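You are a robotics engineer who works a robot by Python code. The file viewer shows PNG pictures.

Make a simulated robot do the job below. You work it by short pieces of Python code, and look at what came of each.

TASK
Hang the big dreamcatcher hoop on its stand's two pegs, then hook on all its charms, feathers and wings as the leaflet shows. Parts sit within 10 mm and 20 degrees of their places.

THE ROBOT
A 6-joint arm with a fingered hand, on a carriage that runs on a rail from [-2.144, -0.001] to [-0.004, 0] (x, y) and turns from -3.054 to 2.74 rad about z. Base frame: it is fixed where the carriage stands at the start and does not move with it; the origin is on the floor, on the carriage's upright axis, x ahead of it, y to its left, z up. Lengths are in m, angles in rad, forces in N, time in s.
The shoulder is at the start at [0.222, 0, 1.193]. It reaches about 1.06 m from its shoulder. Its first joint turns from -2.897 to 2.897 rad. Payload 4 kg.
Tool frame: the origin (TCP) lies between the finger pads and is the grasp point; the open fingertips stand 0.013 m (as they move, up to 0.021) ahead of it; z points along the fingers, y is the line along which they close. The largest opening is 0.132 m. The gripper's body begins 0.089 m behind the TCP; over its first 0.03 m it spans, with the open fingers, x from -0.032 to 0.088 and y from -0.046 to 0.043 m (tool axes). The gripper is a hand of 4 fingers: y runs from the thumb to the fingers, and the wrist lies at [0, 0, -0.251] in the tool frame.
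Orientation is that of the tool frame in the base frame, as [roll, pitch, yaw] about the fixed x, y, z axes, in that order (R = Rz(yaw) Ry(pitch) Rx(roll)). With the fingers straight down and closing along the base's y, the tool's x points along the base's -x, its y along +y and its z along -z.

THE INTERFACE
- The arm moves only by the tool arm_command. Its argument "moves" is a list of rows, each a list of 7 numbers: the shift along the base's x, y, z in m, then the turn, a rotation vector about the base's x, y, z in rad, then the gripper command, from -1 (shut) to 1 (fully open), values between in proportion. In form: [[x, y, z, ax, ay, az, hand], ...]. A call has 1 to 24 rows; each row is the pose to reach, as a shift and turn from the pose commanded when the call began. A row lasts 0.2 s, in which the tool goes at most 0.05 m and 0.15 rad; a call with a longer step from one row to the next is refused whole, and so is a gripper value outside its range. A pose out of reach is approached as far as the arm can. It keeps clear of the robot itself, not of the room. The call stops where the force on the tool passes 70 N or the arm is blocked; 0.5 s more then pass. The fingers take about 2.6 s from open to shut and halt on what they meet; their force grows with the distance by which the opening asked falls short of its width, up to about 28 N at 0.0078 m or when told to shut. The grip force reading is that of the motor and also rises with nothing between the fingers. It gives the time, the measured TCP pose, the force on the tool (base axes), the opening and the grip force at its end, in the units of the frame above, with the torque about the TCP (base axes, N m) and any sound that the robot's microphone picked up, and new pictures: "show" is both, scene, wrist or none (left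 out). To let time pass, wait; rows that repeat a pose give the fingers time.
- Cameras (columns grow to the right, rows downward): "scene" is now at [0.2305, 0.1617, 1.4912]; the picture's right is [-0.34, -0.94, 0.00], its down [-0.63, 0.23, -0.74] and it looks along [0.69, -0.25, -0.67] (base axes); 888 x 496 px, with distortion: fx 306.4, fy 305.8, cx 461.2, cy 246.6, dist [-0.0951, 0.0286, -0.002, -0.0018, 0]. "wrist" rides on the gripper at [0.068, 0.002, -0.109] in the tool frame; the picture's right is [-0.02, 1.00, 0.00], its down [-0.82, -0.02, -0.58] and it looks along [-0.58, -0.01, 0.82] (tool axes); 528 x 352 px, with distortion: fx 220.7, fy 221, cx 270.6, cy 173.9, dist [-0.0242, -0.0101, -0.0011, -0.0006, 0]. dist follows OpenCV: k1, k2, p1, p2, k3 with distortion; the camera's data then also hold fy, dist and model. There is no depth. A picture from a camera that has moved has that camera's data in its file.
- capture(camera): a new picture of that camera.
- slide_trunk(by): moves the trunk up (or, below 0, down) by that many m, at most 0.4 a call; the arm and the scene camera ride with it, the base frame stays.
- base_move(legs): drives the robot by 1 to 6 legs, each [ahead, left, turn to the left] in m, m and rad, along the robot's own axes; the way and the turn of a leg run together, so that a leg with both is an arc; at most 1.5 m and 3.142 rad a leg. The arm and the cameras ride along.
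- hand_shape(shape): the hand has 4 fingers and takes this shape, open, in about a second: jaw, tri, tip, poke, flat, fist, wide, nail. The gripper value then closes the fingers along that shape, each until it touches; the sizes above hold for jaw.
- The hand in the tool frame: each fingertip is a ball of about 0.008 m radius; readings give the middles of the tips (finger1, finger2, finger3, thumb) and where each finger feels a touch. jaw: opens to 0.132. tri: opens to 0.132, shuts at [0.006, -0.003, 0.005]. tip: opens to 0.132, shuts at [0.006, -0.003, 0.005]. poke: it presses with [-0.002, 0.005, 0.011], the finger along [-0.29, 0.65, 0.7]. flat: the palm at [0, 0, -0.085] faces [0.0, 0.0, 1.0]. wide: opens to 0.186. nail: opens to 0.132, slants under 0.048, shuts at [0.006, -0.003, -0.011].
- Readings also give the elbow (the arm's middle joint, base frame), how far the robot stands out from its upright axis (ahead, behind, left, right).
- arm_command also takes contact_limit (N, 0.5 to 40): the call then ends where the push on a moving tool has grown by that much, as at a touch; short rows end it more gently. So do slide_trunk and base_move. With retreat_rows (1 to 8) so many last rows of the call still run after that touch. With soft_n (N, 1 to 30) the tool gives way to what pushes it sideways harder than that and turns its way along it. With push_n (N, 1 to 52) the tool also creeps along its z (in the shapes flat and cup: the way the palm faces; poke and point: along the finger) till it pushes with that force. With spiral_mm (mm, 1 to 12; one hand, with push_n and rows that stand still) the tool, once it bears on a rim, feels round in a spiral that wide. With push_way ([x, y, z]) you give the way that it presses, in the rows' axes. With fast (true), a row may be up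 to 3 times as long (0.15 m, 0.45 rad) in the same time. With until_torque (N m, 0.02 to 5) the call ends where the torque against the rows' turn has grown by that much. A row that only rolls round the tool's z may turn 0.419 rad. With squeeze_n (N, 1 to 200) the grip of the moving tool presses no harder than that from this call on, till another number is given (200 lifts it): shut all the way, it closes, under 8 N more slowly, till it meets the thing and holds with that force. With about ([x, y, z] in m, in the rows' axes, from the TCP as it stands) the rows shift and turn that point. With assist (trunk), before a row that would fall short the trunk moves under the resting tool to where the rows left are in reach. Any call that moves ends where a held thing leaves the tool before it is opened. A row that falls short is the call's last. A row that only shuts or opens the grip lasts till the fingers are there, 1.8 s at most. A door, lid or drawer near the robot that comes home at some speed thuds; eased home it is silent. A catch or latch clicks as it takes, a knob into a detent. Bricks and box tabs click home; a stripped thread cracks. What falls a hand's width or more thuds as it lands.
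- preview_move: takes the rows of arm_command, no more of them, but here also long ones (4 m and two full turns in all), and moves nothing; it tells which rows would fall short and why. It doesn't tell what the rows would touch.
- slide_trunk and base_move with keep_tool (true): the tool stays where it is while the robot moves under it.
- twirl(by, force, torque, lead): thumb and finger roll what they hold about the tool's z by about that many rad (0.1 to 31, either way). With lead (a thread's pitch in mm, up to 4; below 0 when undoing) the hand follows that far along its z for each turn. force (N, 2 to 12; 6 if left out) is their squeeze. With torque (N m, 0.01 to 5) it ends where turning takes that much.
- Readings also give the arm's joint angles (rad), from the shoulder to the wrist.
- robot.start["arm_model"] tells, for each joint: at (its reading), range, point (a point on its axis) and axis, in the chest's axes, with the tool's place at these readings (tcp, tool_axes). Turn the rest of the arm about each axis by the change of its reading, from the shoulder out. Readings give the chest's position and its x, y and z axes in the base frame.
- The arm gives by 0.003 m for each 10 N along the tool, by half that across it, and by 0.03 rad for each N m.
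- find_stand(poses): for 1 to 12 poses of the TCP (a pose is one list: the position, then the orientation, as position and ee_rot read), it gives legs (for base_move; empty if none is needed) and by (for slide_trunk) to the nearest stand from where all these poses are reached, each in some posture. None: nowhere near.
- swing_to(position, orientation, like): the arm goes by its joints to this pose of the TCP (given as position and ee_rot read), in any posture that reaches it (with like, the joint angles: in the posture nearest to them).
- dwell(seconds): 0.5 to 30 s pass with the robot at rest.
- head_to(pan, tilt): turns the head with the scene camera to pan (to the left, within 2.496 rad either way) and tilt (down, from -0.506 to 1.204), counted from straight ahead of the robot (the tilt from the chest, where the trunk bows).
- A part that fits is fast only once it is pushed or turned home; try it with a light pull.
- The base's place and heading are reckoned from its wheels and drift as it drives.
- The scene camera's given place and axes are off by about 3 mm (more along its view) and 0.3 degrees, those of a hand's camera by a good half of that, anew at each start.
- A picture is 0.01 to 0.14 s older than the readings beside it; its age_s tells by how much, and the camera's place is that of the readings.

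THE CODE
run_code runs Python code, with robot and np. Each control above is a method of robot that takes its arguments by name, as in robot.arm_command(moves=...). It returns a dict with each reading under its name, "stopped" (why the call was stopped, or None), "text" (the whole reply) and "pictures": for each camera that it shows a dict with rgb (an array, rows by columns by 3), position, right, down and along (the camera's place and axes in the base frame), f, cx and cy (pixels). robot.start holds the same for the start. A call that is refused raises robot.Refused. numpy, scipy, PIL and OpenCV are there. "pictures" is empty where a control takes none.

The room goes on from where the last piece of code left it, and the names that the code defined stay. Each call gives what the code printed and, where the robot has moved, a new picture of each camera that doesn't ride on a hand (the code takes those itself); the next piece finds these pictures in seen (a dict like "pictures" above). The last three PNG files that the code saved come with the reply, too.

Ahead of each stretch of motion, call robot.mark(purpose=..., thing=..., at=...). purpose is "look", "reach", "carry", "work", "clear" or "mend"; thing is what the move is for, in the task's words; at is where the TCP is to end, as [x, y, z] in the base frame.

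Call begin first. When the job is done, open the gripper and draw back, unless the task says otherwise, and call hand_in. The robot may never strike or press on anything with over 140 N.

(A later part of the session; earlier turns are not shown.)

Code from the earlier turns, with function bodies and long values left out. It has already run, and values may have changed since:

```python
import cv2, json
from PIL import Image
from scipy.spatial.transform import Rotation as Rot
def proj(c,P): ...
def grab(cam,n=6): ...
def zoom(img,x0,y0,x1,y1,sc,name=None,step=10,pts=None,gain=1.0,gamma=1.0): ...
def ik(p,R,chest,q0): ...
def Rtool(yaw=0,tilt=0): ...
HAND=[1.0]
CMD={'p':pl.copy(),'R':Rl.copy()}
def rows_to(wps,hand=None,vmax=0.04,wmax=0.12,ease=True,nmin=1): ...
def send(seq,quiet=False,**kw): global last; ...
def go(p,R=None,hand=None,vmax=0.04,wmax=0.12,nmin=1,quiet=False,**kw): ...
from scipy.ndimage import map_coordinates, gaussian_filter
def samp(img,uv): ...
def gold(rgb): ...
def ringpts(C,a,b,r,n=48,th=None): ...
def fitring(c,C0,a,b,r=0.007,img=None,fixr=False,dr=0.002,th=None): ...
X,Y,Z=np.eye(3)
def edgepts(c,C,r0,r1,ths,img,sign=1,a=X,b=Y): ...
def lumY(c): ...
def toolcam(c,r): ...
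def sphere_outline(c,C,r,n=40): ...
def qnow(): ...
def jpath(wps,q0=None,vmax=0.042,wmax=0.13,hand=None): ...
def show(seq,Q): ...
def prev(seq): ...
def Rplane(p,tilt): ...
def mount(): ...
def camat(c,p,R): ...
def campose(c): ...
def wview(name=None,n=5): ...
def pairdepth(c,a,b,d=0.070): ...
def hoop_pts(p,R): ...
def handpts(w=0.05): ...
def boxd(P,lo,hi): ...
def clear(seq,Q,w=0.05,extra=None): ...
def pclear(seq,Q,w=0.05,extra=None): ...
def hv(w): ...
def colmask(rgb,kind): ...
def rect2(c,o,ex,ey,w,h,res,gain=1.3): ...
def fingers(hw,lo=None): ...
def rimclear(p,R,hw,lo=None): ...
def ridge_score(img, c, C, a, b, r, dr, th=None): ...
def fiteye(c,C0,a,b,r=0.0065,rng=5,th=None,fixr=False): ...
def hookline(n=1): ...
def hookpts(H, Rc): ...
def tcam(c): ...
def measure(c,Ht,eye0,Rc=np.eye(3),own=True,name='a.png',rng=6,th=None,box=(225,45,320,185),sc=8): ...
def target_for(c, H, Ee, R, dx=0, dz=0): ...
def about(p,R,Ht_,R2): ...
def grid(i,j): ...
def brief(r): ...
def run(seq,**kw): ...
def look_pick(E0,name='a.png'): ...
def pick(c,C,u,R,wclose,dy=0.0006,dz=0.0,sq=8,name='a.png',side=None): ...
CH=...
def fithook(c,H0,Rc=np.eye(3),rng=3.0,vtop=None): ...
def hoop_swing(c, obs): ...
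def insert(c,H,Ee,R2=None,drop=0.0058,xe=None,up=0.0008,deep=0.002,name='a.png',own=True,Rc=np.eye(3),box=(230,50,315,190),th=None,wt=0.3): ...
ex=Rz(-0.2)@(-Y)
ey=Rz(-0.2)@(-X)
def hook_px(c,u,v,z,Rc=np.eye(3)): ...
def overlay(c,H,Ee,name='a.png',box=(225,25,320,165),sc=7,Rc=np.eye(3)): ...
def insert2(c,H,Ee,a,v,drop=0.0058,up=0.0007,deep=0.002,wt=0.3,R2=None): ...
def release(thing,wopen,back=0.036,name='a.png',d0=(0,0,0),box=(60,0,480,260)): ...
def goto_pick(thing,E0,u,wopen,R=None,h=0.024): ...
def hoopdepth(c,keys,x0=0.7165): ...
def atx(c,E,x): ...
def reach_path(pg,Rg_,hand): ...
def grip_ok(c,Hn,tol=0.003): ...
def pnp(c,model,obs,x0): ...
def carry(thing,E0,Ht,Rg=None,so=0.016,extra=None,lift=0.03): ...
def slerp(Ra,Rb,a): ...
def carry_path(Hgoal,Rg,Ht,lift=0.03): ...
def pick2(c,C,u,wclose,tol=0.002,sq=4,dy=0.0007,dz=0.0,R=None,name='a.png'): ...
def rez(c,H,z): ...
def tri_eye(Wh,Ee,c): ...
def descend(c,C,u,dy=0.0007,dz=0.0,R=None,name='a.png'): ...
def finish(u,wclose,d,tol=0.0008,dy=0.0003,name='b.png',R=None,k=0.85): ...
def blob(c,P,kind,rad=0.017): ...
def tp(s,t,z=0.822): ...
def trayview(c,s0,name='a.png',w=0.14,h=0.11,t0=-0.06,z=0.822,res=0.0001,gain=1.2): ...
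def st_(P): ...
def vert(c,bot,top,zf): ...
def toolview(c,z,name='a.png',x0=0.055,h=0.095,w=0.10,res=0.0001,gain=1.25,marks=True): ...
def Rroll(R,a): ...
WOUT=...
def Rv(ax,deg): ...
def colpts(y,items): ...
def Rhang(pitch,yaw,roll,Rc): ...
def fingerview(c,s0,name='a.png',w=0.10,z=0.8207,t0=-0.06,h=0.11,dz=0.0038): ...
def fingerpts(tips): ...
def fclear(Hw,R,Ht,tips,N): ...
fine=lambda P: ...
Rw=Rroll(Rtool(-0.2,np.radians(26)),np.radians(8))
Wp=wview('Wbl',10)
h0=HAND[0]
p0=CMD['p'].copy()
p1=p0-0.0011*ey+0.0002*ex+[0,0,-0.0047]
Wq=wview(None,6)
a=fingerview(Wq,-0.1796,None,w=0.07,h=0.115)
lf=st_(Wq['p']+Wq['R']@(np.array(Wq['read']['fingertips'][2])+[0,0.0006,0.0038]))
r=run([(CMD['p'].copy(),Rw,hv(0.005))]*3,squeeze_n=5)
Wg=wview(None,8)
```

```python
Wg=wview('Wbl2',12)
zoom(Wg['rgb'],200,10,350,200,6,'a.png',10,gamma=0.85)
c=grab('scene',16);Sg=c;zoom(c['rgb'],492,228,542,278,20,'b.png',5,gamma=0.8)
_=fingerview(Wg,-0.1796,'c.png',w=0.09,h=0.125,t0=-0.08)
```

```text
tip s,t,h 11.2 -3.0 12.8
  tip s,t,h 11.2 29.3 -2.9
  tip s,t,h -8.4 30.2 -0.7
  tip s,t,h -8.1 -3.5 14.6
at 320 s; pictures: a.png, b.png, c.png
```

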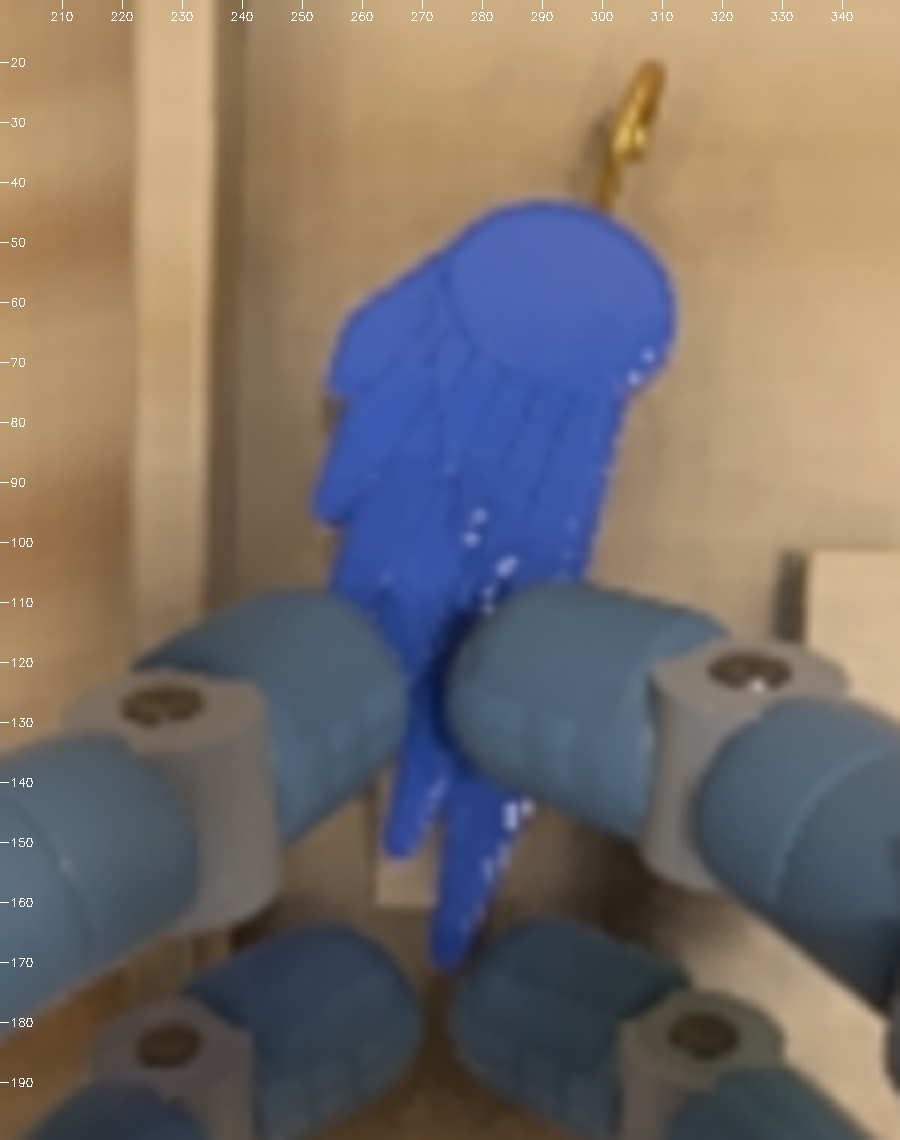

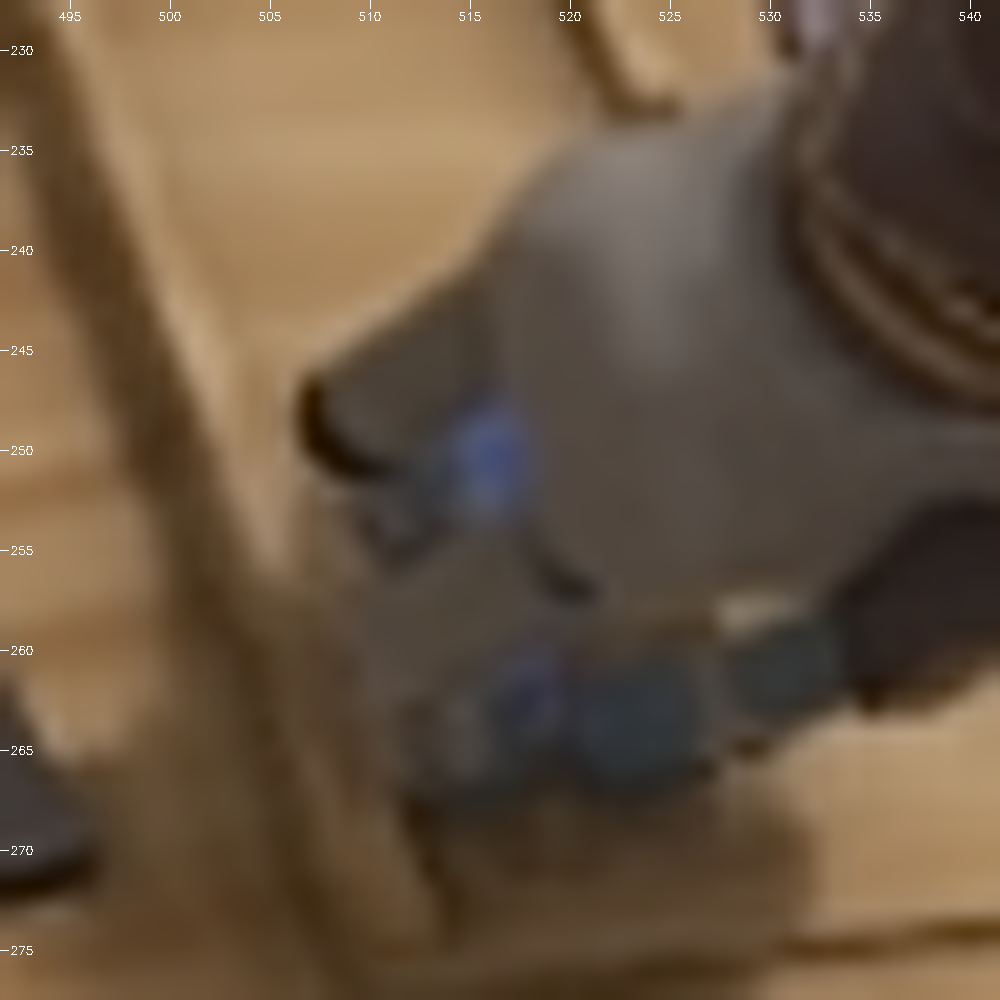

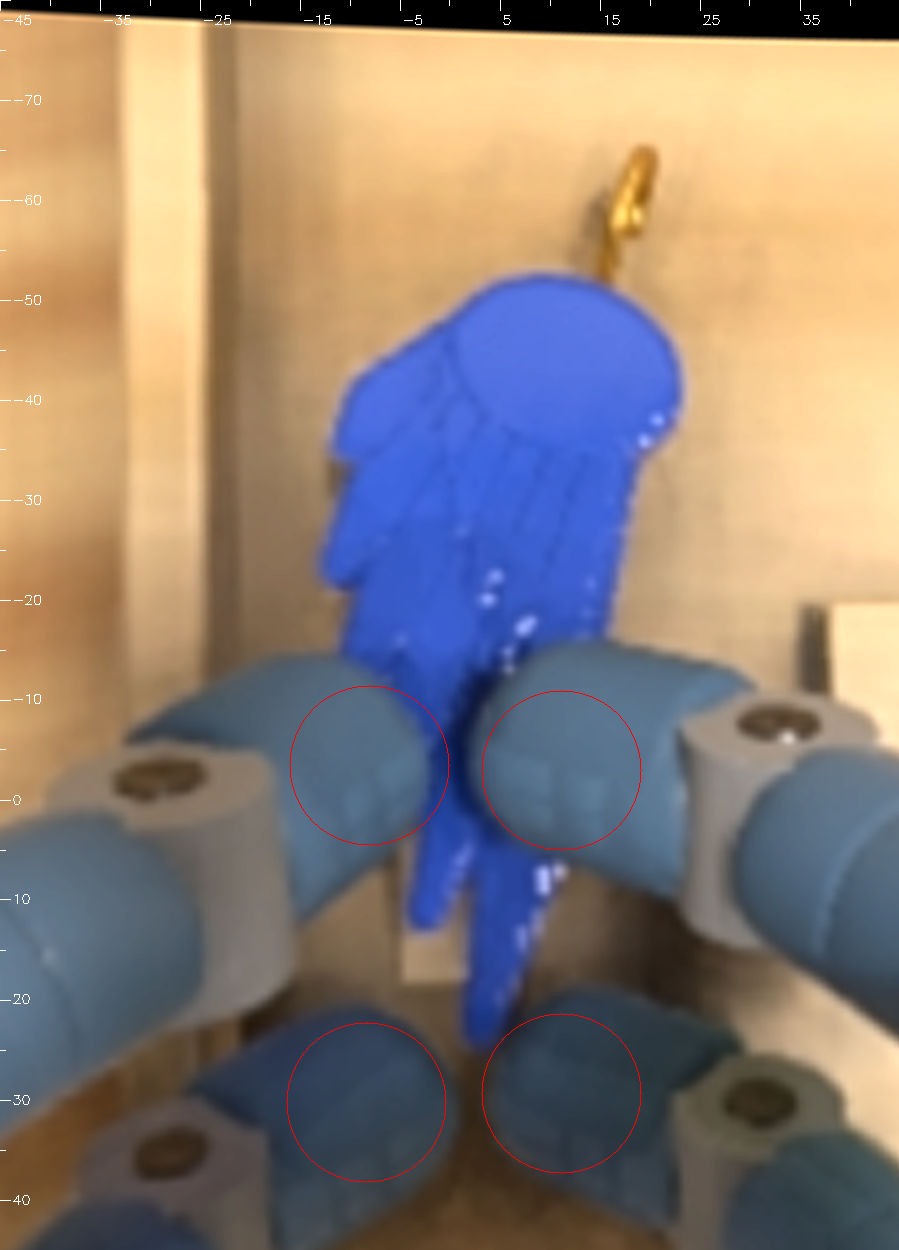

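```python
from scipy.optimize import least_squares
BOUT=WOUT*[-1,1]*1e-3     # mirrored outline (s,t) of the wing as it lay, turned ~5 deg
def bmask(c):
    im=c['rgb'].astype(np.float32);S=im.sum(2)+1
    blue=(im[...,2]-im[...,1])/S; fing=((im[...,1]-im[...,0])/S>0.015)&(blue<0.10)
    m=np.clip((blue+0.08)/0.26,0,1)
    return m,blue,fing
def wingpose(x):   # x: s,t,z of the model origin (mid-plane), yaw, pitch, roll  -> world R (columns s,t,up), p
    Rm=np.array([ex,ey,-Z]).T   # s,t,down is right handed?
    A=np.array([ex,ey,Z]).T
    R=A@Rot.from_euler('zxy',x[3:6]).as_matrix()
    return R,tp(x[0],x[1],x[2])
def wingpts(x,dz,O=None):
    R,p=wingpose(x);O=BOUT if O is None else O
    return np.c_[O,np.full(len(O),dz)]@R.T+p
def render(c,x,k=4,box=(200,0,400,220)):
    img=np.zeros(((box[3]-box[1])*k,(box[2]-box[0])*k),np.uint8)
    for dz in(-0.0022,0,0.0022):
        q=(proj(c,wingpts(x,dz))-box[:2]+0.5)*k-0.5;cv2.fillPoly(img,[np.round(q*16).astype(np.int32)],255,shift=4)
    return cv2.resize(gaussian_filter(img.astype(np.float32)/255,k*0.7),None,fx=1/k,fy=1/k,interpolation=cv2.INTER_AREA)
def fingermask(c):
    T=tcam(c);m=np.zeros(c['rgb'].shape[:2],np.uint8)
    for P in fingerpts(np.array(c['read']['fingertips'])):
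        q=proj(T,P)[0];r=np.linalg.norm(proj(T,P+[0,0.0125,0])[0]-q);cv2.circle(m,(int(q[0]),int(q[1])),int(r),1,-1)
    return m>0
def fitwing(c,x0,free=range(6),box=(200,0,400,220),name='a.png'):
    m,blue,fing=bmask(c);sl=(slice(box[1],box[3]),slice(box[0],box[2]));w=~fingermask(c)[sl];M=gaussian_filter(m,0.5)[sl]
    M=np.clip((M-0.15)/0.7,0,1)
    x0=np.array(x0,float);sc=np.array([1e-3]*3+[0.02]*3);free=list(free)
    def X_(d): x=x0.copy();x[free]+=d*sc[free];return x
    f=lambda d:((render(c,X_(d),box=box)-M)*w).ravel()
    s=least_squares(f,np.full(len(free),0.01),jac=lambda d:np.array([(f(d+0.25*e)-f(d-0.25*e))/0.5 for e in np.eye(len(d))]).T,max_nfev=30)
    x=X_(s.x);print('wing',np.r_[(x[0]+0.1796)*1e3,x[1:3]*1e3,np.degrees(x[3:])].round(1),'cost',round(s.cost,1))
    if name:
        O=np.vstack([BOUT[i]+(BOUT[(i+1)%len(BOUT)]-BOUT[i])*a for i in range(len(BOUT)) for a in(0,0.33,0.66)])
        zoom(c['rgb'],*box,5,name,10,pts=[(*q,(255,255,0)) for q in proj(c,wingpts(x,0.0022,O))],gamma=0.85)
    return x
xa=fitwing(Wp,[-0.1796-0.0005,0,0.8182,0,0,0],name=None)
xb=fitwing(Wq,[-0.1796-0.0005,0,0.8182,0,0,0],name='b.png')
xw=fitwing(Wg,[-0.1796+0.008,-0.0165,0.8182,0.23,0.1,0],name='a.png')
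HOOKB=np.array([[0.0006,-0.046],[-0.0034,-0.003],[0.0065,0.0425]])
for x in(xb,xw): print([ (st_(P)+[179.6,0,0]).tolist() for P in wingpts(x,0,HOOKB)])
```

```text
wing [ -0.8  -0.1 820.4   0.4   0.3  -1. ] cost 156.4
wing [ -0.8  -0.9 820.2   0.5  -0.1  -2. ] cost 170.7
wing [  6.9 -18.5 821.6  13.4   6.5  -3.5] cost 234.7
[[0.19999999999998863, -46.8, 820.3], [-4.200000000000017, -3.9, 820.1], [5.299999999999983, 41.7, 820.4]]
[[18.400000000000006, -62.8, 817.2], [4.299999999999983, -22.1, 821.0], [3.0999999999999943, 24.1, 826.2]]
at 320 s; pictures: b.png, a.png
```

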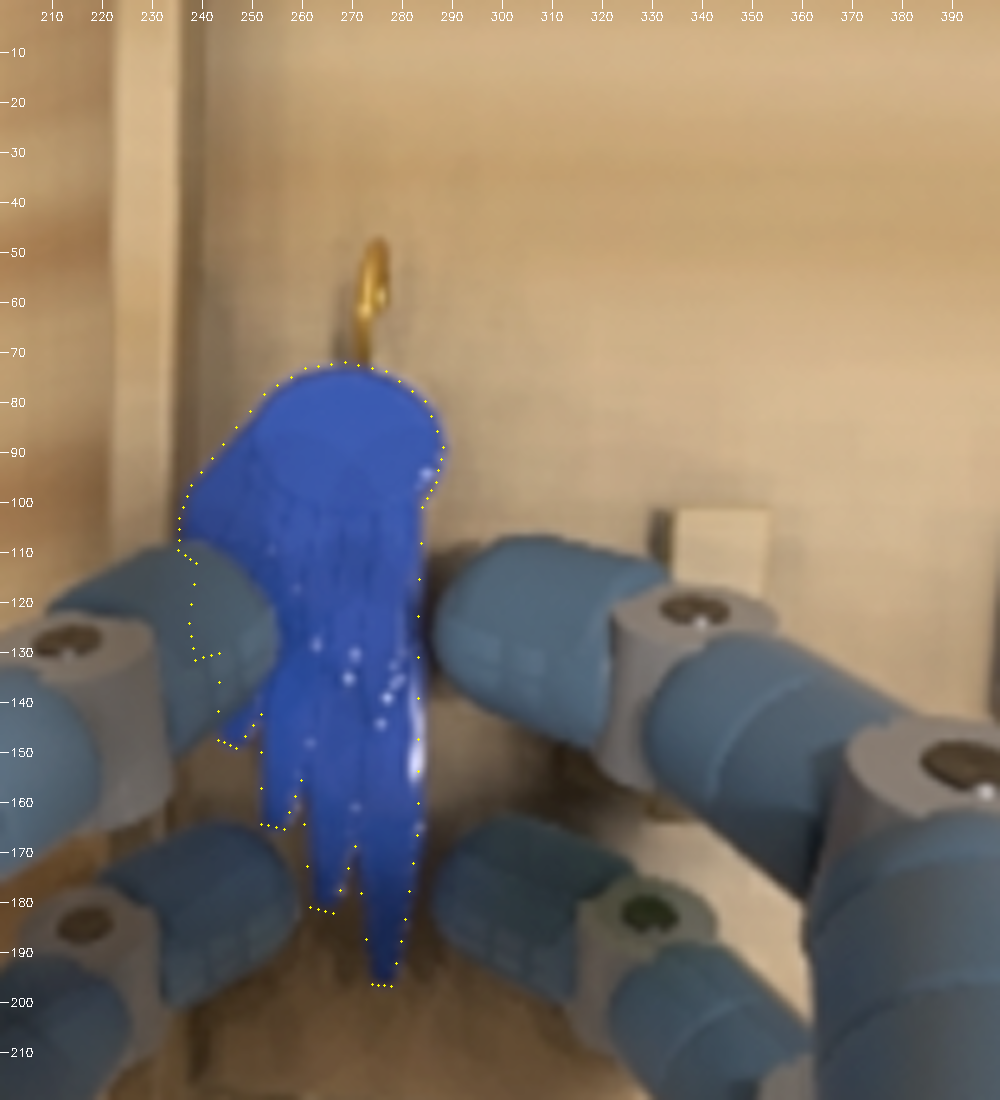

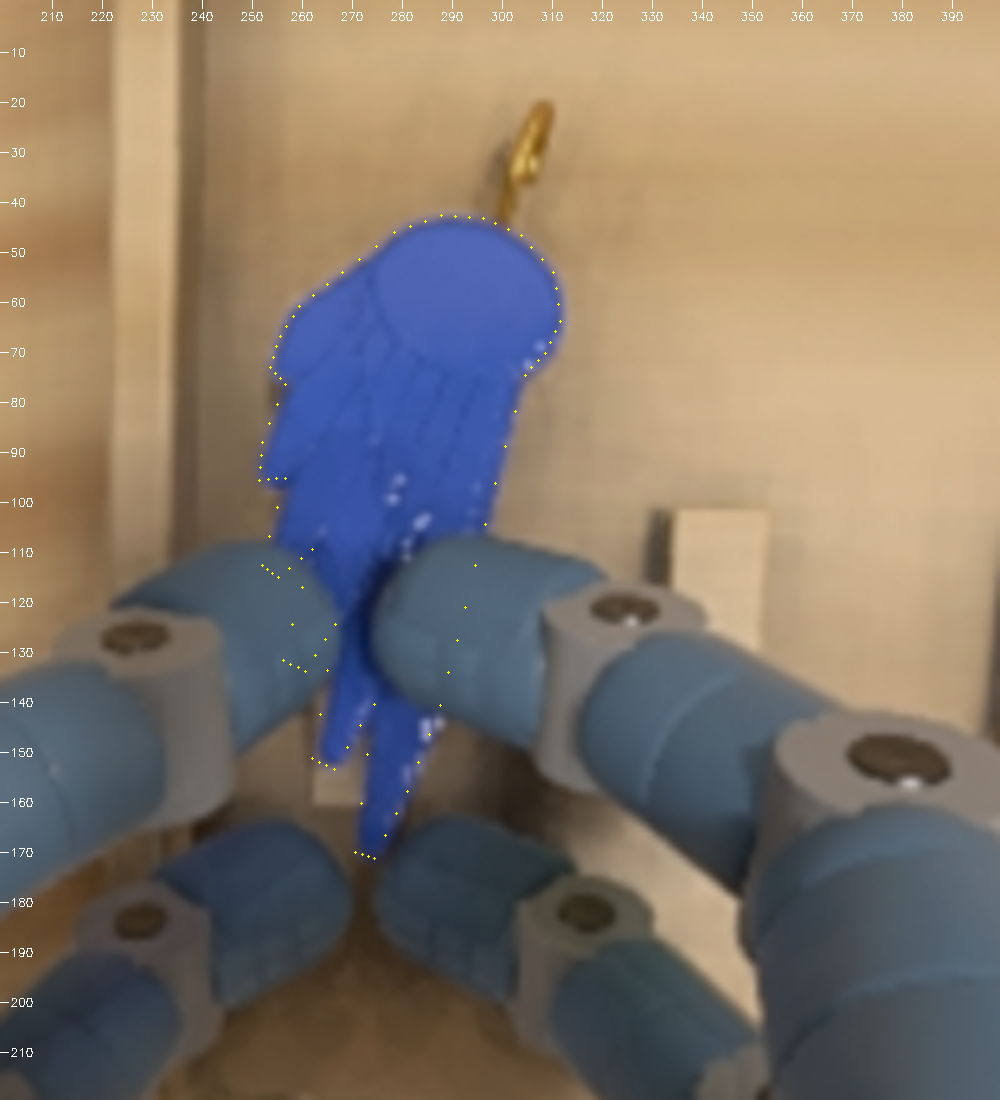

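```python
from scipy.optimize import minimize_scalar
from matplotlib.path import Path as MPath
def R2d(a): return np.array([[np.cos(a),-np.sin(a)],[np.sin(a),np.cos(a)]])
BO=BOUT*1e3;TAIL=np.array([6.5,42.5]);HKT=np.array([0.3,-43]);COMW=np.array([-3.4,-3.5])
def sim(path,o=np.array([6.9,-18.5]),a=np.radians(13.4),verbose=True):
    o=o.copy();T=o+R2d(a)@TAIL;log=[]
    for T1 in path:
        n=int(np.linalg.norm(np.array(T1)-T)/0.5)+1;d=(np.array(T1)-T)/n
        for i in range(n):
            Rm=R2d(a);o=T-Rm@TAIL;ss=np.linspace(-6.2,5.2,30);E=np.c_[ss,np.full(30,-20.5)];ins=MPath(BO).contains_points((E-o)@Rm)
            if not ins.any(): print('off');return
            S=np.array([E[ins][0],E[ins][-1],o+Rm@HKT]);C=o+Rm@COMW
            w=np.linalg.solve(np.vstack([S.T,np.ones(3)]),np.r_[C,1]);log.append(w)
            w=np.clip(w,0,None)
            f=lambda om:(w*np.linalg.norm(d+om*np.c_[-(S-T)[:,1],(S-T)[:,0]],axis=1)).sum()
            a+=minimize_scalar(f,bounds=(-0.1,0.1),method='bounded',options=dict(xatol=1e-6)).x;T=T+d
    Rm=R2d(a);o=T-Rm@TAIL
    B=o+np.array([[-28.5,-27.2],[-28.5,9],[21,-27.2],[21,9]])@Rm.T
    log=np.array(log)
    print(path,'yaw',round(np.degrees(a),1),'COM',(o+Rm@COMW).round(1),'loads end',log[-1].round(2),'min',log.min(0).round(2),'balls',B.round(0).tolist())
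for path in([(-5,9)],[(-8,8)],[(-10,8)],[(-6,22),(-8,6)],[(-8,20),(-8,6)],[(-9,22),(-7,6)],[(-10,20),(-9,4)],[(-7,21),(-5,4)],[(-8,18),(-5,2)],[(-12,20),(-8,6)]):
    sim(path)
```

```text
Traceback (most recent call last):
  File "code173", line 2, in <module>
    from matplotlib.path import Path as MPath
ModuleNotFoundError: No module named 'matplotlib'
at 320 s; pictures: none, as the robot has not moved
```

```python
from scipy.optimize import minimize_scalar
def R2d(a): return np.array([[np.cos(a),-np.sin(a)],[np.sin(a),np.cos(a)]])
BO=(BOUT*1e3).astype(np.float32);TAIL=np.array([6.5,42.5]);HKT=np.array([0.3,-43]);COMW=np.array([-3.4,-3.5])
def sim(path,o=np.array([6.9,-18.5]),a=np.radians(13.4)):
    o=np.array(o,float);T=o+R2d(a)@TAIL;log=[]
    for T1 in path:
        n=int(np.linalg.norm(np.array(T1)-T)/0.5)+1;d=(np.array(T1)-T)/n
        for i in range(n):
            Rm=R2d(a);o=T-Rm@TAIL;E=np.c_[np.linspace(-6.2,5.2,30),np.full(30,-20.5)]
            ins=np.array([cv2.pointPolygonTest(BO,(float(u),float(v)),False)>=0 for u,v in (E-o)@Rm])
            if ins.sum()<2: print(path,'off');return
            S=np.array([E[ins][0],E[ins][-1],o+Rm@HKT]);C=o+Rm@COMW
            w=np.linalg.solve(np.vstack([S.T,np.ones(3)]),np.r_[C,1]);log.append(w)
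            w=np.clip(w,0,None)
            f=lambda om:(w*np.linalg.norm(d+om*np.c_[-(S-T)[:,1],(S-T)[:,0]],axis=1)).sum()
            a+=minimize_scalar(f,bounds=(-0.1,0.1),method='bounded',options=dict(xatol=1e-6)).x;T=T+d
    Rm=R2d(a);o=T-Rm@TAIL
    B=o+np.array([[-28.5,-27.2],[-28.5,9],[21,-27.2],[21,9]])@Rm.T
    log=np.array(log)
    print(path,'yaw',round(np.degrees(a),1),'COM',(o+Rm@COMW).round(1),'loads end',log[-1].round(2),'min',log.min(0).round(2),'balls',B.round(0).tolist())
for path in([(-5,9)],[(-8,8)],[(-10,8)],[(-6,22),(-8,6)],[(-8,20),(-8,6)],[(-9,22),(-7,6)],[(-10,20),(-9,4)],[(-7,21),(-5,4)],[(-8,18),(-5,2)],[(-12,20),(-8,6)]):
    sim(path)
```

```text
[(-5, 9)] yaw 23.5 COM [  4.2 -37.1] loads end [0.59 0.1  0.32] min [0.13 0.1  0.06] balls [[-9.0, -69.0], [-24.0, -36.0], [36.0, -49.0], [22.0, -16.0]]
[(-8, 8)] yaw 26.8 COM [  3.9 -37.5] loads end [ 0.68 -0.01  0.33] min [ 0.13 -0.01  0.06] balls [[-8.0, -70.0], [-24.0, -38.0], [36.0, -48.0], [20.0, -15.0]]
[(-10, 8)] yaw 28.9 COM [  3.6 -37.1] loads end [ 0.73 -0.07  0.33] min [ 0.13 -0.07  0.06] balls [[-7.0, -70.0], [-24.0, -38.0], [36.0, -46.0], [19.0, -14.0]]
[(-6, 22), (-8, 6)] yaw 31.9 COM [  7.9 -38.3] loads end [0.59 0.05 0.35] min [0.13 0.05 0.06] balls [[-1.0, -72.0], [-20.0, -41.0], [41.0, -45.0], [22.0, -15.0]]
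[(-8, 20), (-8, 6)] yaw 32.6 COM [  8.4 -38.1] loads end [0.58 0.07 0.35] min [0.13 0.07 0.06] balls [[0.0, -72.0], [-19.0, -41.0], [42.0, -45.0], [22.0, -14.0]]
[(-9, 22), (-7, 6)] yaw 32.6 COM [  9.5 -38.1] loads end [0.52 0.13 0.35] min [0.13 0.13 0.06] balls [[1.0, -72.0], [-18.0, -41.0], [43.0, -45.0], [23.0, -14.0]]
[(-10, 20), (-9, 4)] yaw 35.8 COM [  9.9 -39.1] loads end [ 0.68 -0.06  0.38] min [ 0.13 -0.07  0.06] balls [[3.0, -73.0], [-18.0, -44.0], [44.0, -44.0], [22.0, -15.0]]
[(-7, 21), (-5, 4)] yaw 29.7 COM [  9.2 -40.9] loads end [ 0.69 -0.07  0.38] min [ 0.13 -0.07  0.06] balls [[-1.0, -74.0], [-19.0, -42.0], [42.0, -49.0], [24.0, -18.0]]
[(-8, 18), (-5, 2)] yaw 29.5 COM [  9.1 -42.9] loads end [ 0.7 -0.1  0.4] min [ 0.13 -0.11  0.06] balls [[-1.0, -76.0], [-19.0, -44.0], [42.0, -51.0], [24.0, -20.0]]
[(-12, 20), (-8, 6)] yaw 35.2 COM [ 10.5 -37.3] loads end [0.51 0.14 0.35] min [0.13 0.14 0.06] balls [[4.0, -71.0], [-17.0, -42.0], [44.0, -43.0], [23.0, -13.0]]
at 320 s; pictures: none, as the robot has not moved
```

```python
for path in([(-16,18),(-6,5)],[(-18,16),(-6,5)],[(-18,17),(-7,7)],[(-20,15),(-7,5)],[(-20,15),(-9,6)],[(-22,14),(-9,5)],[(-20,16),(-5,5)],[(-24,12),(-11,4)],[(-16,19),(-10,9)]):
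    sim(path)
sim([(-18,17)]);sim([(-20,15)]);sim([(-10,21)])
```

```text
[(-16, 18), (-6, 5)] yaw 35.8 COM [ 12.9 -38.1] loads end [0.42 0.21 0.37] min [0.13 0.21 0.06] balls [[6.0, -72.0], [-15.0, -43.0], [47.0, -43.0], [25.0, -14.0]]
[(-18, 16), (-6, 5)] yaw 36.9 COM [ 13.7 -37.7] loads end [0.4  0.24 0.37] min [0.13 0.24 0.06] balls [[8.0, -72.0], [-14.0, -43.0], [47.0, -42.0], [26.0, -13.0]]
[(-18, 17), (-7, 7)] yaw 36.7 COM [ 12.6 -35.8] loads end [0.37 0.29 0.34] min [0.13 0.29 0.06] balls [[7.0, -70.0], [-15.0, -41.0], [46.0, -40.0], [25.0, -11.0]]
[(-20, 15), (-7, 5)] yaw 39.1 COM [ 14.3 -37. ] loads end [0.39 0.25 0.36] min [0.13 0.25 0.06] balls [[10.0, -71.0], [-13.0, -43.0], [48.0, -40.0], [25.0, -12.0]]
[(-20, 15), (-9, 6)] yaw 40.4 COM [ 13.3 -35.4] loads end [0.42 0.24 0.35] min [0.13 0.24 0.06] balls [[10.0, -70.0], [-14.0, -42.0], [47.0, -38.0], [24.0, -10.0]]
[(-22, 14), (-9, 5)] yaw 42.2 COM [ 14.5 -35.7] loads end [0.41 0.23 0.36] min [0.13 0.23 0.06] balls [[12.0, -70.0], [-12.0, -43.0], [49.0, -37.0], [24.0, -10.0]]
[(-20, 16), (-5, 5)] yaw 37.0 COM [ 14.8 -37.7] loads end [0.37 0.27 0.37] min [0.13 0.27 0.06] balls [[9.0, -72.0], [-13.0, -43.0], [49.0, -42.0], [27.0, -13.0]]
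[(-24, 12), (-11, 4)] yaw 45.8 COM [ 15.1 -35.1] loads end [0.46 0.17 0.37] min [0.13 0.17 0.06] balls [[15.0, -70.0], [-11.0, -44.0], [49.0, -34.0], [23.0, -9.0]]
[(-16, 19), (-10, 9)] yaw 37.9 COM [ 10.4 -33.4] loads end [0.41 0.29 0.3 ] min [0.13 0.29 0.06] balls [[5.0, -68.0], [-17.0, -39.0], [44.0, -37.0], [22.0, -9.0]]
[(-18, 17)] yaw 42.1 COM [  5.5 -23.8] loads end [0.26 0.63 0.11] min [0.13 0.63 0.06] balls [[3.0, -58.0], [-22.0, -31.0], [39.0, -25.0], [15.0, 2.0]]
[(-20, 15)] yaw 45.3 COM [  5.7 -24.4] loads end [0.32 0.54 0.14] min [0.13 0.54 0.06] balls [[5.0, -59.0], [-21.0, -33.0], [40.0, -24.0], [14.0, 2.0]]
[(-10, 21)] yaw 30.9 COM [  5.1 -23.6] loads end [0.19 0.73 0.09] min [0.13 0.73 0.06] balls [[-4.0, -57.0], [-23.0, -26.0], [38.0, -31.0], [20.0, -0.0]]
at 320 s; pictures: none, as the robot has not moved
```

```python
GRV=np.array([-0.018,0.0004,0.0088])
def gpose(s,t,h): return tp(-0.1796+s*1e-3,t*1e-3,0.8207+h*1e-3)-Rw@GRV
print(st_(Wg['p']+Wg['R']@GRV)+[179.6,0,-820.7],st_(CMD['p']+Rw@GRV)+[179.6,0,-820.7])
robot.mark(purpose='mend',thing='blue wing',at=gpose(-7,10,5).tolist())
h0=HAND[0]
run([(gpose(2.0,33,0.5),Rw,h0),(gpose(3,33,6.0),Rw,h0),(gpose(3,32,6.3),Rw,-1.0),(gpose(2.8,29.5,6.3),Rw,-1.0),(gpose(1.0,27.8,6.3),Rw,-1.0),(gpose(-3,26.6,6.3),Rw,-1.0),(gpose(-8,25.2,6.3),Rw,-1.0),(gpose(-11,24.2,6.3),Rw,-1.0)],squeeze_n=3)
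Wq=wview(None,8);_=fingerview(Wq,-0.1796,'c.png',w=0.12,h=0.125,t0=-0.08)
xw=fitwing(Wq,[-0.1796+0.008,-0.020,0.8205,0.52,0.1,0],name='a.png')
print([ (st_(P)+[179.6,0,0]).tolist() for P in wingpts(xw,0,HOOKB)])
```

```text
[ 1.7 29.6 -1.9] [ 2.  29.3 -1.6]
t 322.8 stop None p [0.652, -0.2256, 0.8428] err [-0.1  0.1  0. ] F [0.1, 0.1, 0.3] w 0.0 gf 3.6 touch None ch [0.0706, 0.0005, 1.1928] []
  tip s,t,h -4.6 -8.0 21.6
  tip s,t,h -4.4 24.4 5.2
  tip s,t,h -15.8 24.7 7.9
  tip s,t,h -16.7 -8.3 23.8
wing [  5.7 -18.6 822.6  32.3  10.8  -4. ] cost 273.6
[[31.19999999999999, -56.5, 817.1], [4.5, -22.8, 821.7], [-12.0, 20.1, 828.8]]
at 323 s; pictures: scene, c.png, a.png
```

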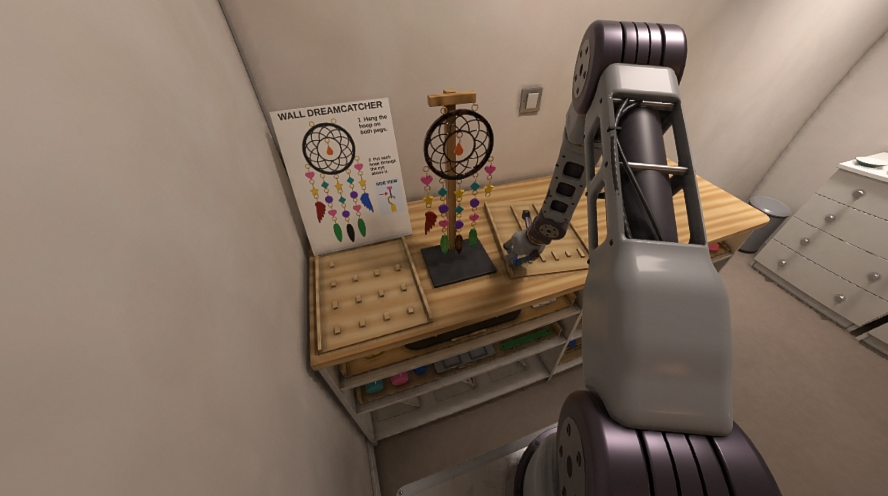

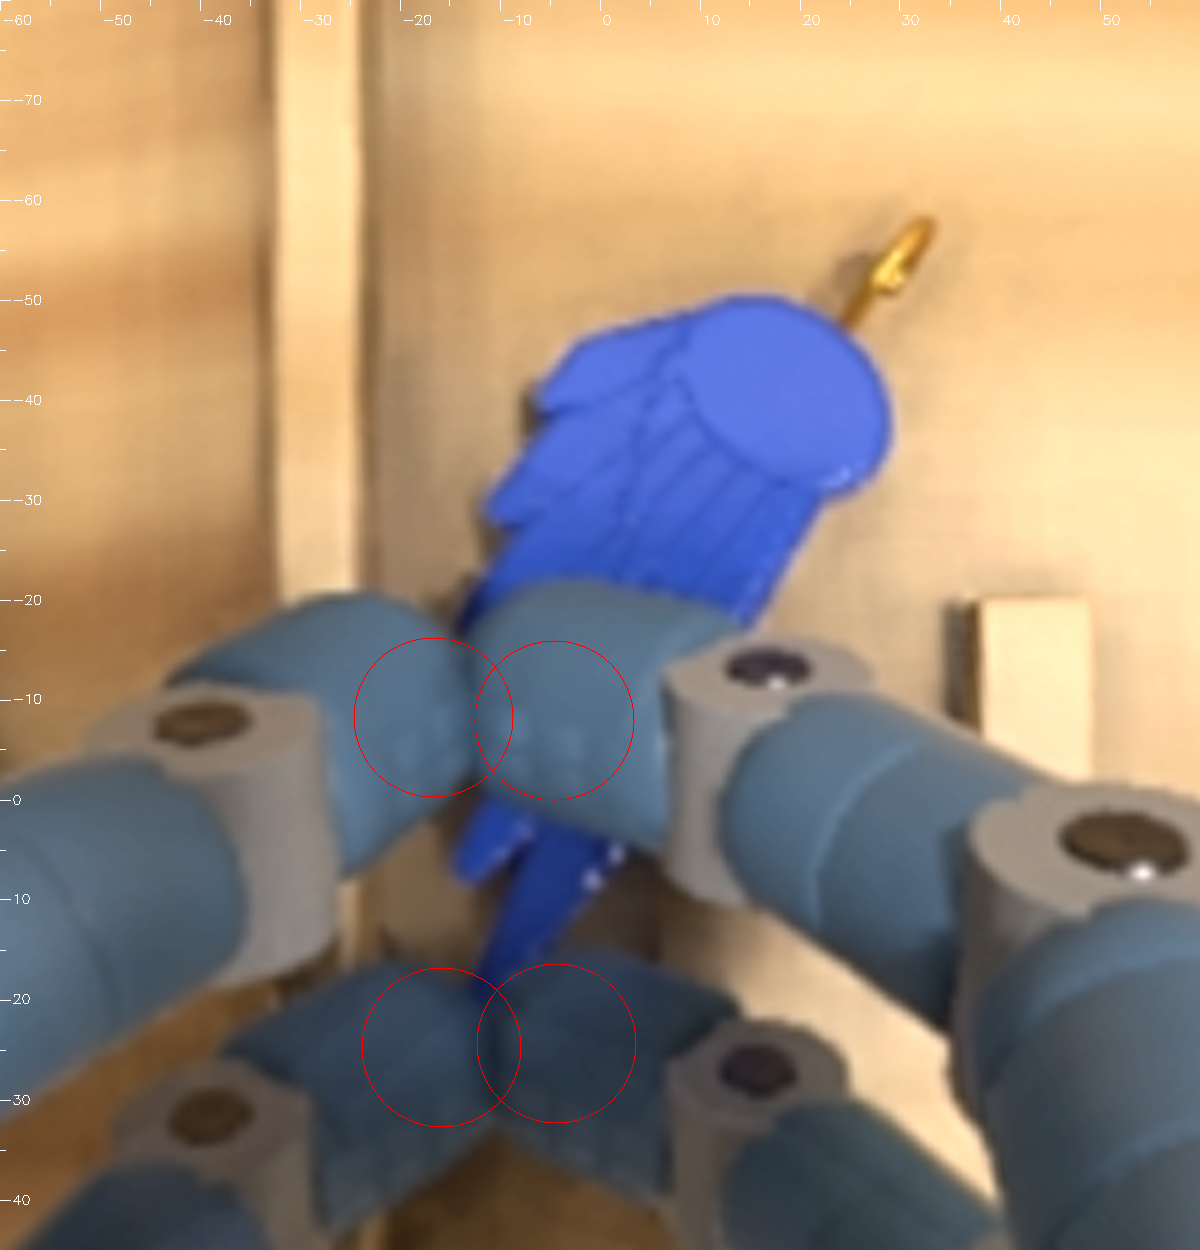

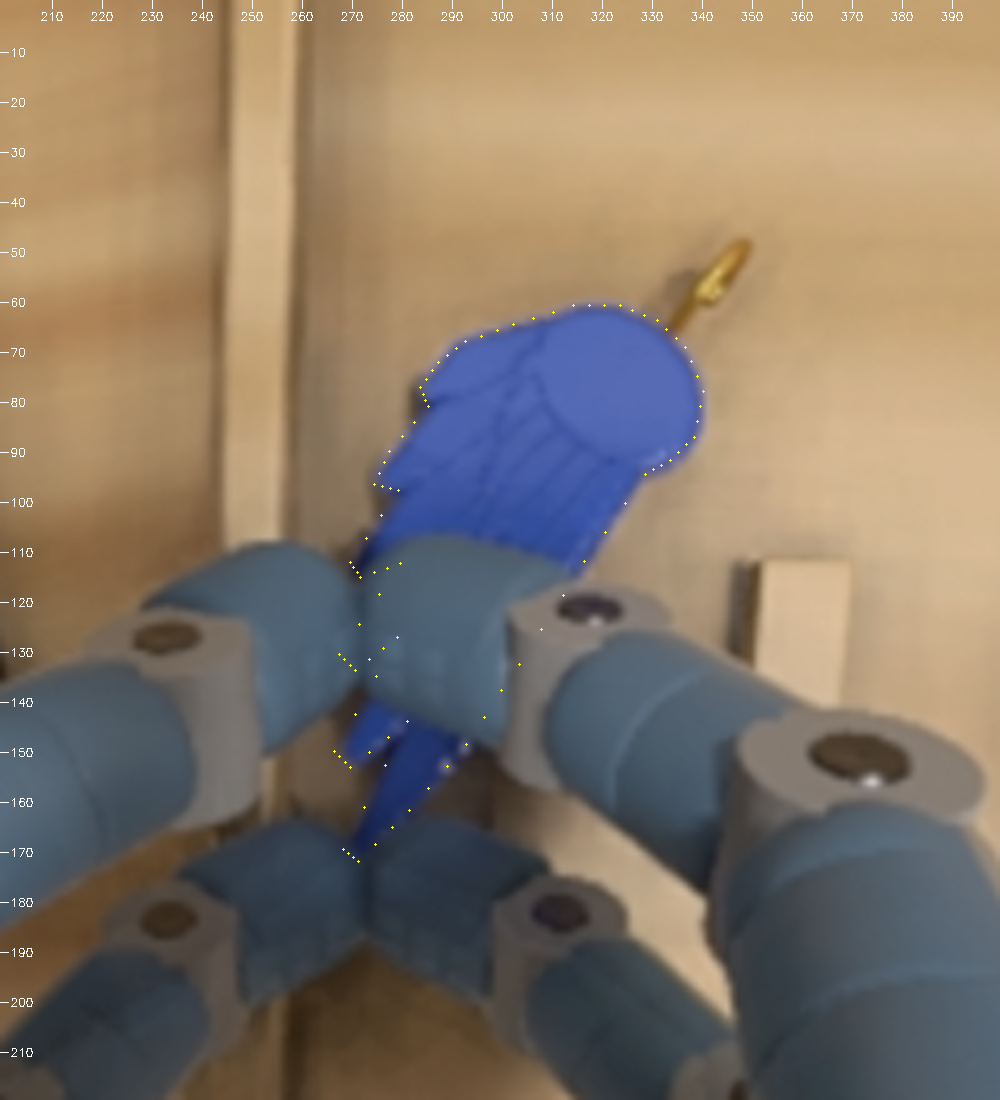

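```python
def Rg2(a): return Rroll(Rtool(-0.2-np.radians(a),np.radians(26+a*0.2)),np.radians(8))
def gp(s,t,h,a): R=Rg2(a);return (tp(-0.1796+s*1e-3,t*1e-3,0.8207+h*1e-3)-R@GRV,R,-1.0)
seq=[gp(-13.5,22.9,6.5,2.5),gp(-16.8,21.1,6.6,6),gp(-19,19.6,6.6,9),gp(-17.8,18.0,6.5,11),gp(-15,15.9,6.2,12),gp(-12,13.7,5.8,12),gp(-10,12.3,5.6,12)]
q=qnow()
for p,R,h in seq:
    q,e=ik(p,R,CH,q);print(np.round(q,2),round(e,4))
t=prev(seq);assert t.startswith('every'),t
run(seq);print(last['joint angles'])
Wq=wview(None,8);_=fingerview(Wq,-0.1796,'c.png',w=0.12,h=0.125,t0=-0.09)
xw=fitwing(Wq,[-0.1796+0.012,-0.029,0.8195,0.72,0.1,0],name='a.png')
print([ (st_(P)+[179.6,0,0]).tolist() for P in wingpts(xw,0,HOOKB)])
```

```text
[ 0.46  0.94  0.    1.88 -1.14 -0.26  2.5 ] 0.0
[ 0.44  0.94  0.    1.9  -0.94 -0.25  2.37] 0.0
[ 0.43  0.94  0.    1.91 -0.77 -0.25  2.26] 0.0
[ 0.42  0.94  0.    1.92 -0.67 -0.25  2.19] 0.0
[ 0.42  0.94  0.    1.91 -0.63 -0.25  2.17] 0.0
[ 0.43  0.94  0.    1.9  -0.66 -0.25  2.19] 0.0
[ 0.43  0.95  0.    1.9  -0.67 -0.24  2.21] 0.0
t 324.7 stop None p [0.6623, -0.231, 0.8429] err [0.3 0.1 0.3] F [-0.6, -0.1, 0.0] w 0.0 gf 3.3 touch None ch [0.0705, 0.0005, 1.1928] []
[0.431, 0.944, 0.0, 1.901, -0.654, -0.251, 2.185]
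  tip s,t,h 2.7 -18.0 23.3
  tip s,t,h -2.8 12.7 5.6
  tip s,t,h -14.9 11.2 8.3
  tip s,t,h -9.1 -20.6 25.5
wing [  9.7 -30.1 819.7  38.    6.3  -4.8] cost 293.5
[[38.79999999999998, -65.8, 818.2], [9.0, -34.5, 819.2], [-11.599999999999994, 7.2, 822.1]]
at 325 s; pictures: scene, c.png, a.png
```

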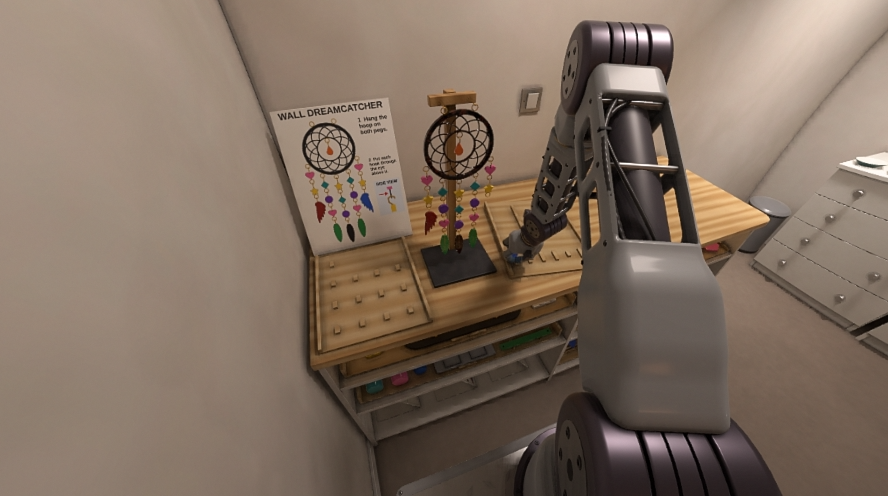

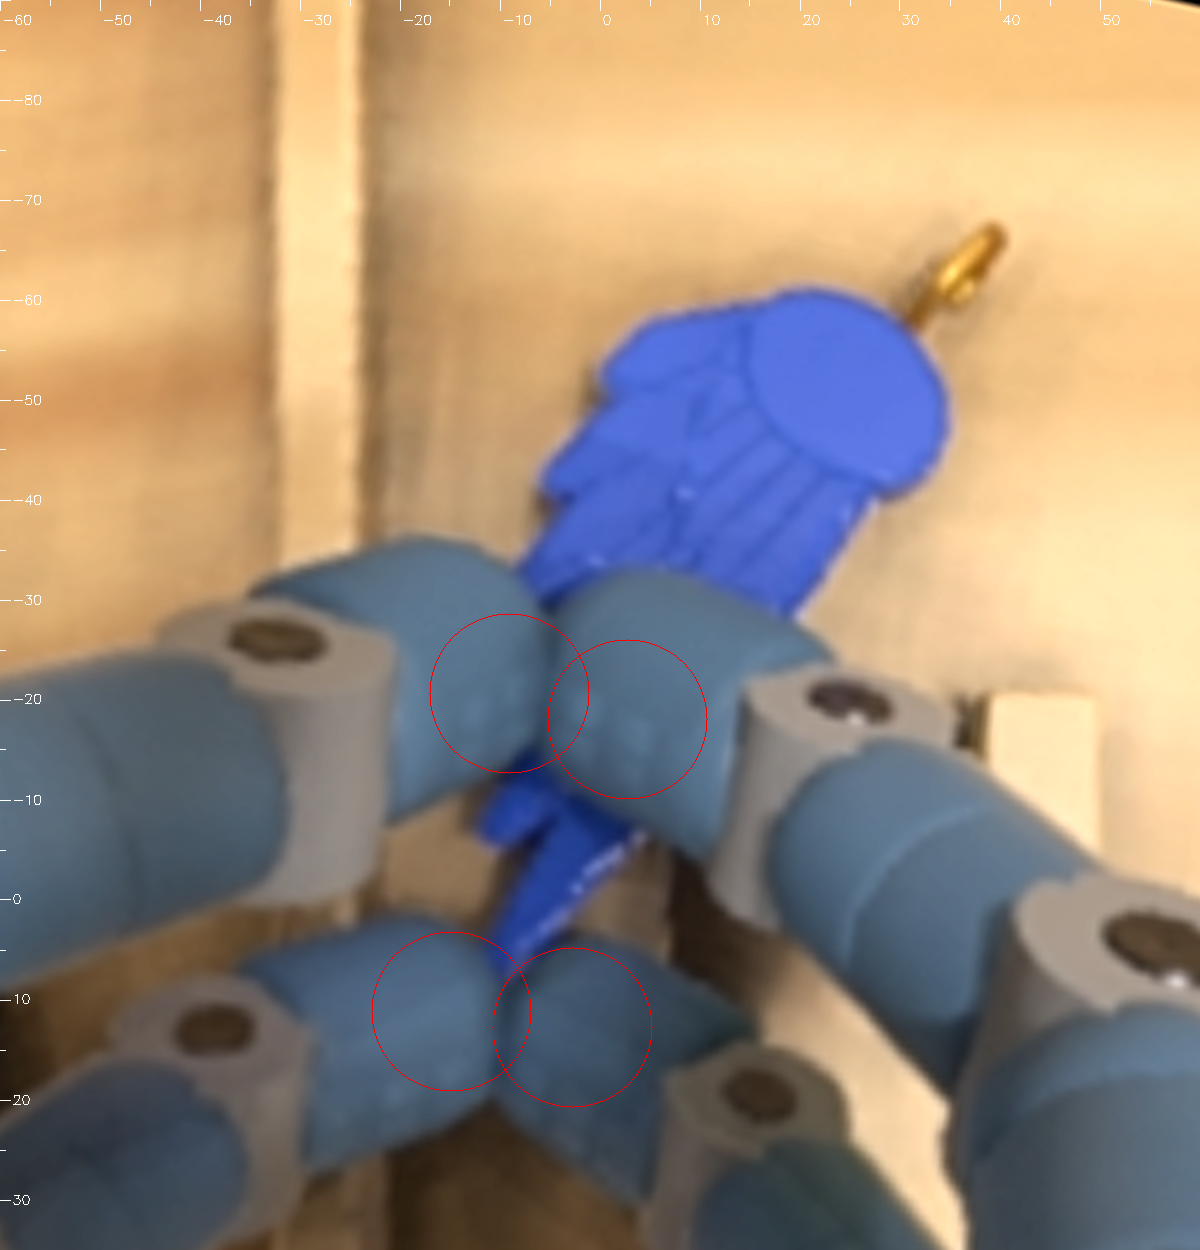

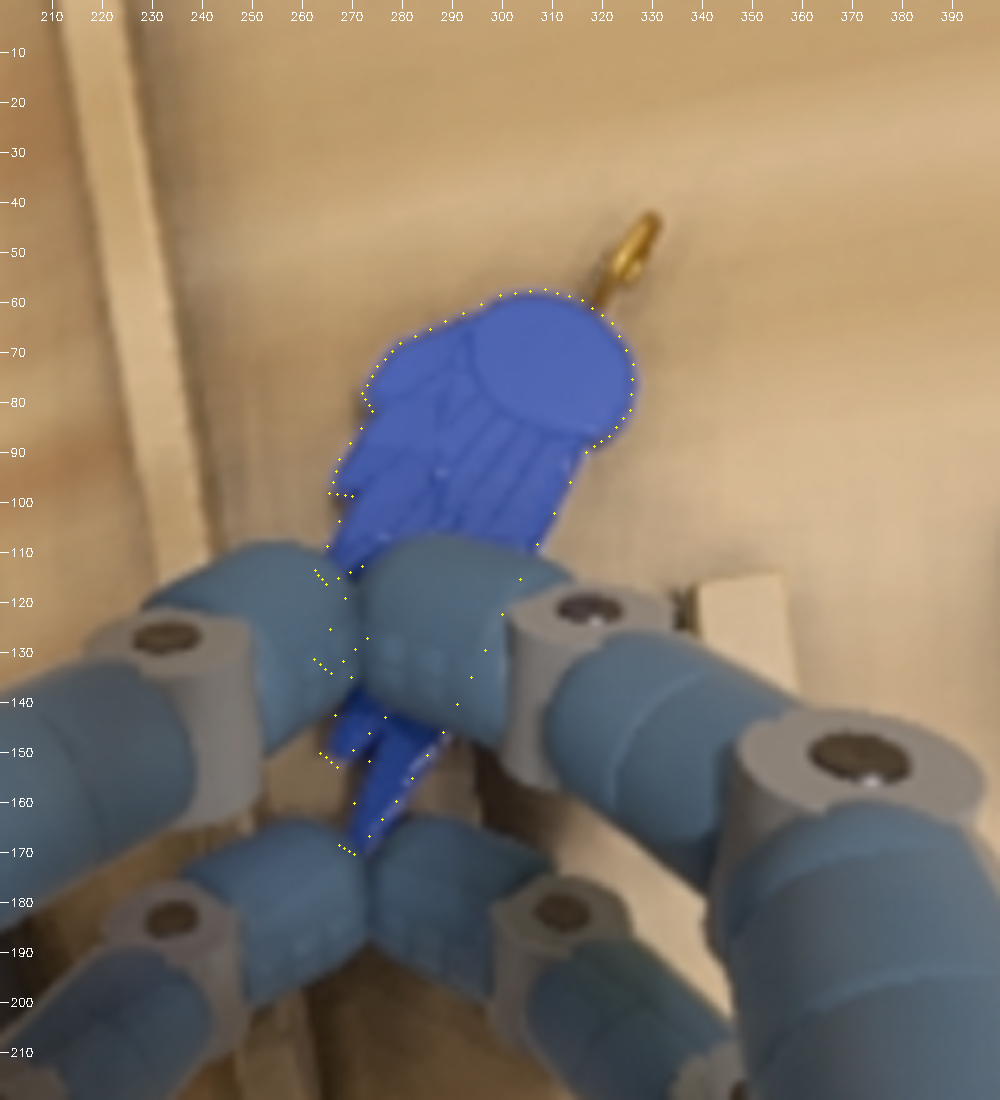

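```python
o_=(10.3,-30.0);a_=np.radians(37.7);print(o_+R2d(a_)@TAIL)
for path in([(-10.5,7.4)],[(-6,6)],[(-4,5.5)],[(-2,5)],[(-3,4)],[(0,5)],[(-1,3)],[(-5,3)],[(1,3.5)]):
    sim(path,o_,a_)
```

```text
[-10.5469   7.6019]
[(-10.5, 7.4)] yaw 37.7 COM [  9.8 -35. ] loads end [0.52 0.15 0.33] min [0.52 0.15 0.33] balls [[4.0, -69.0], [-18.0, -41.0], [44.0, -39.0], [21.0, -10.0]]
[(-6, 6)] yaw 34.4 COM [ 11.9 -37.5] loads end [0.43 0.21 0.36] min [0.43 0.15 0.33] balls [[5.0, -71.0], [-16.0, -41.0], [45.0, -43.0], [25.0, -13.0]]
[(-4, 5.5)] yaw 32.9 COM [ 12.7 -38.5] loads end [0.38 0.25 0.36] min [0.38 0.15 0.33] balls [[5.0, -72.0], [-15.0, -42.0], [46.0, -45.0], [26.0, -15.0]]
[(-2, 5)] yaw 31.4 COM [ 13.5 -39.4] loads end [0.37 0.26 0.37] min [0.37 0.15 0.33] balls [[4.0, -73.0], [-14.0, -42.0], [47.0, -47.0], [28.0, -16.0]]
[(-3, 4)] yaw 32.7 COM [ 13.5 -40.1] loads end [0.47 0.15 0.38] min [0.41 0.15 0.33] balls [[5.0, -74.0], [-14.0, -43.0], [47.0, -47.0], [27.0, -16.0]]
[(0, 5)] yaw 29.7 COM [ 14.2 -39.9] loads end [0.33 0.29 0.37] min [0.33 0.15 0.33] balls [[4.0, -73.0], [-14.0, -41.0], [47.0, -48.0], [29.0, -17.0]]
[(-1, 3)] yaw 31.3 COM [ 14.4 -41.5] loads end [ 0.77 -0.17  0.39] min [ 0.42 -0.18  0.33] balls [[5.0, -75.0], [-14.0, -44.0], [48.0, -49.0], [29.0, -18.0]]
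[(-5, 3)] yaw 34.8 COM [ 13.1 -40.4] loads end [ 0.72 -0.12  0.39] min [ 0.49 -0.12  0.33] balls [[6.0, -74.0], [-15.0, -44.0], [47.0, -46.0], [26.0, -16.0]]
[(1, 3.5)] yaw 29.4 COM [ 15.  -41.4] loads end [ 0.86 -0.25  0.39] min [ 0.38 -0.25  0.33] balls [[5.0, -74.0], [-13.0, -43.0], [48.0, -50.0], [30.0, -19.0]]
at 325 s; pictures: none, as the robot has not moved
```

```python
seq=[gp(-8,11.9,5.3,13),gp(-4.8,11.2,5.1,15),gp(-2,10.6,5.0,17),gp(-0.8,10.3,5.0,18)]
t=prev(seq);assert t.startswith('every'),t
run(seq);print(last['joint angles'])
Wq=wview(None,8);_=fingerview(Wq,-0.1796,'c.png',w=0.12,h=0.125,t0=-0.09)
xw=fitwing(Wq,[-0.1796+0.014,-0.034,0.8192,0.55,0.1,-0.05],name='a.png')
print([ (st_(P)+[179.6,0,0]).tolist() for P in wingpts(xw,0,HOOKB)])
```

```text
t 325.6 stop None p [0.6596, -0.2408, 0.8424] err [-1.6  0.6  0.2] F [-0.8, 0.6, 0.1] w 0.0 gf 3.0 touch None ch [0.0705, 0.0005, 1.1928] []
[0.428, 0.948, 0.0, 1.908, -0.414, -0.262, 2.042]
  tip s,t,h 14.5 -17.1 22.0
  tip s,t,h 5.7 12.8 3.6
  tip s,t,h -5.9 9.9 6.5
  tip s,t,h 3.1 -20.8 24.3
wing [  9.6 -35.3 817.5  22.7   5.3  -4.3] cost 295.8
[[28.19999999999999, -77.3, 814.9], [7.699999999999989, -39.3, 817.0], [-1.0999999999999943, 6.2, 820.6]]
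at 326 s; pictures: scene, c.png, a.png
```

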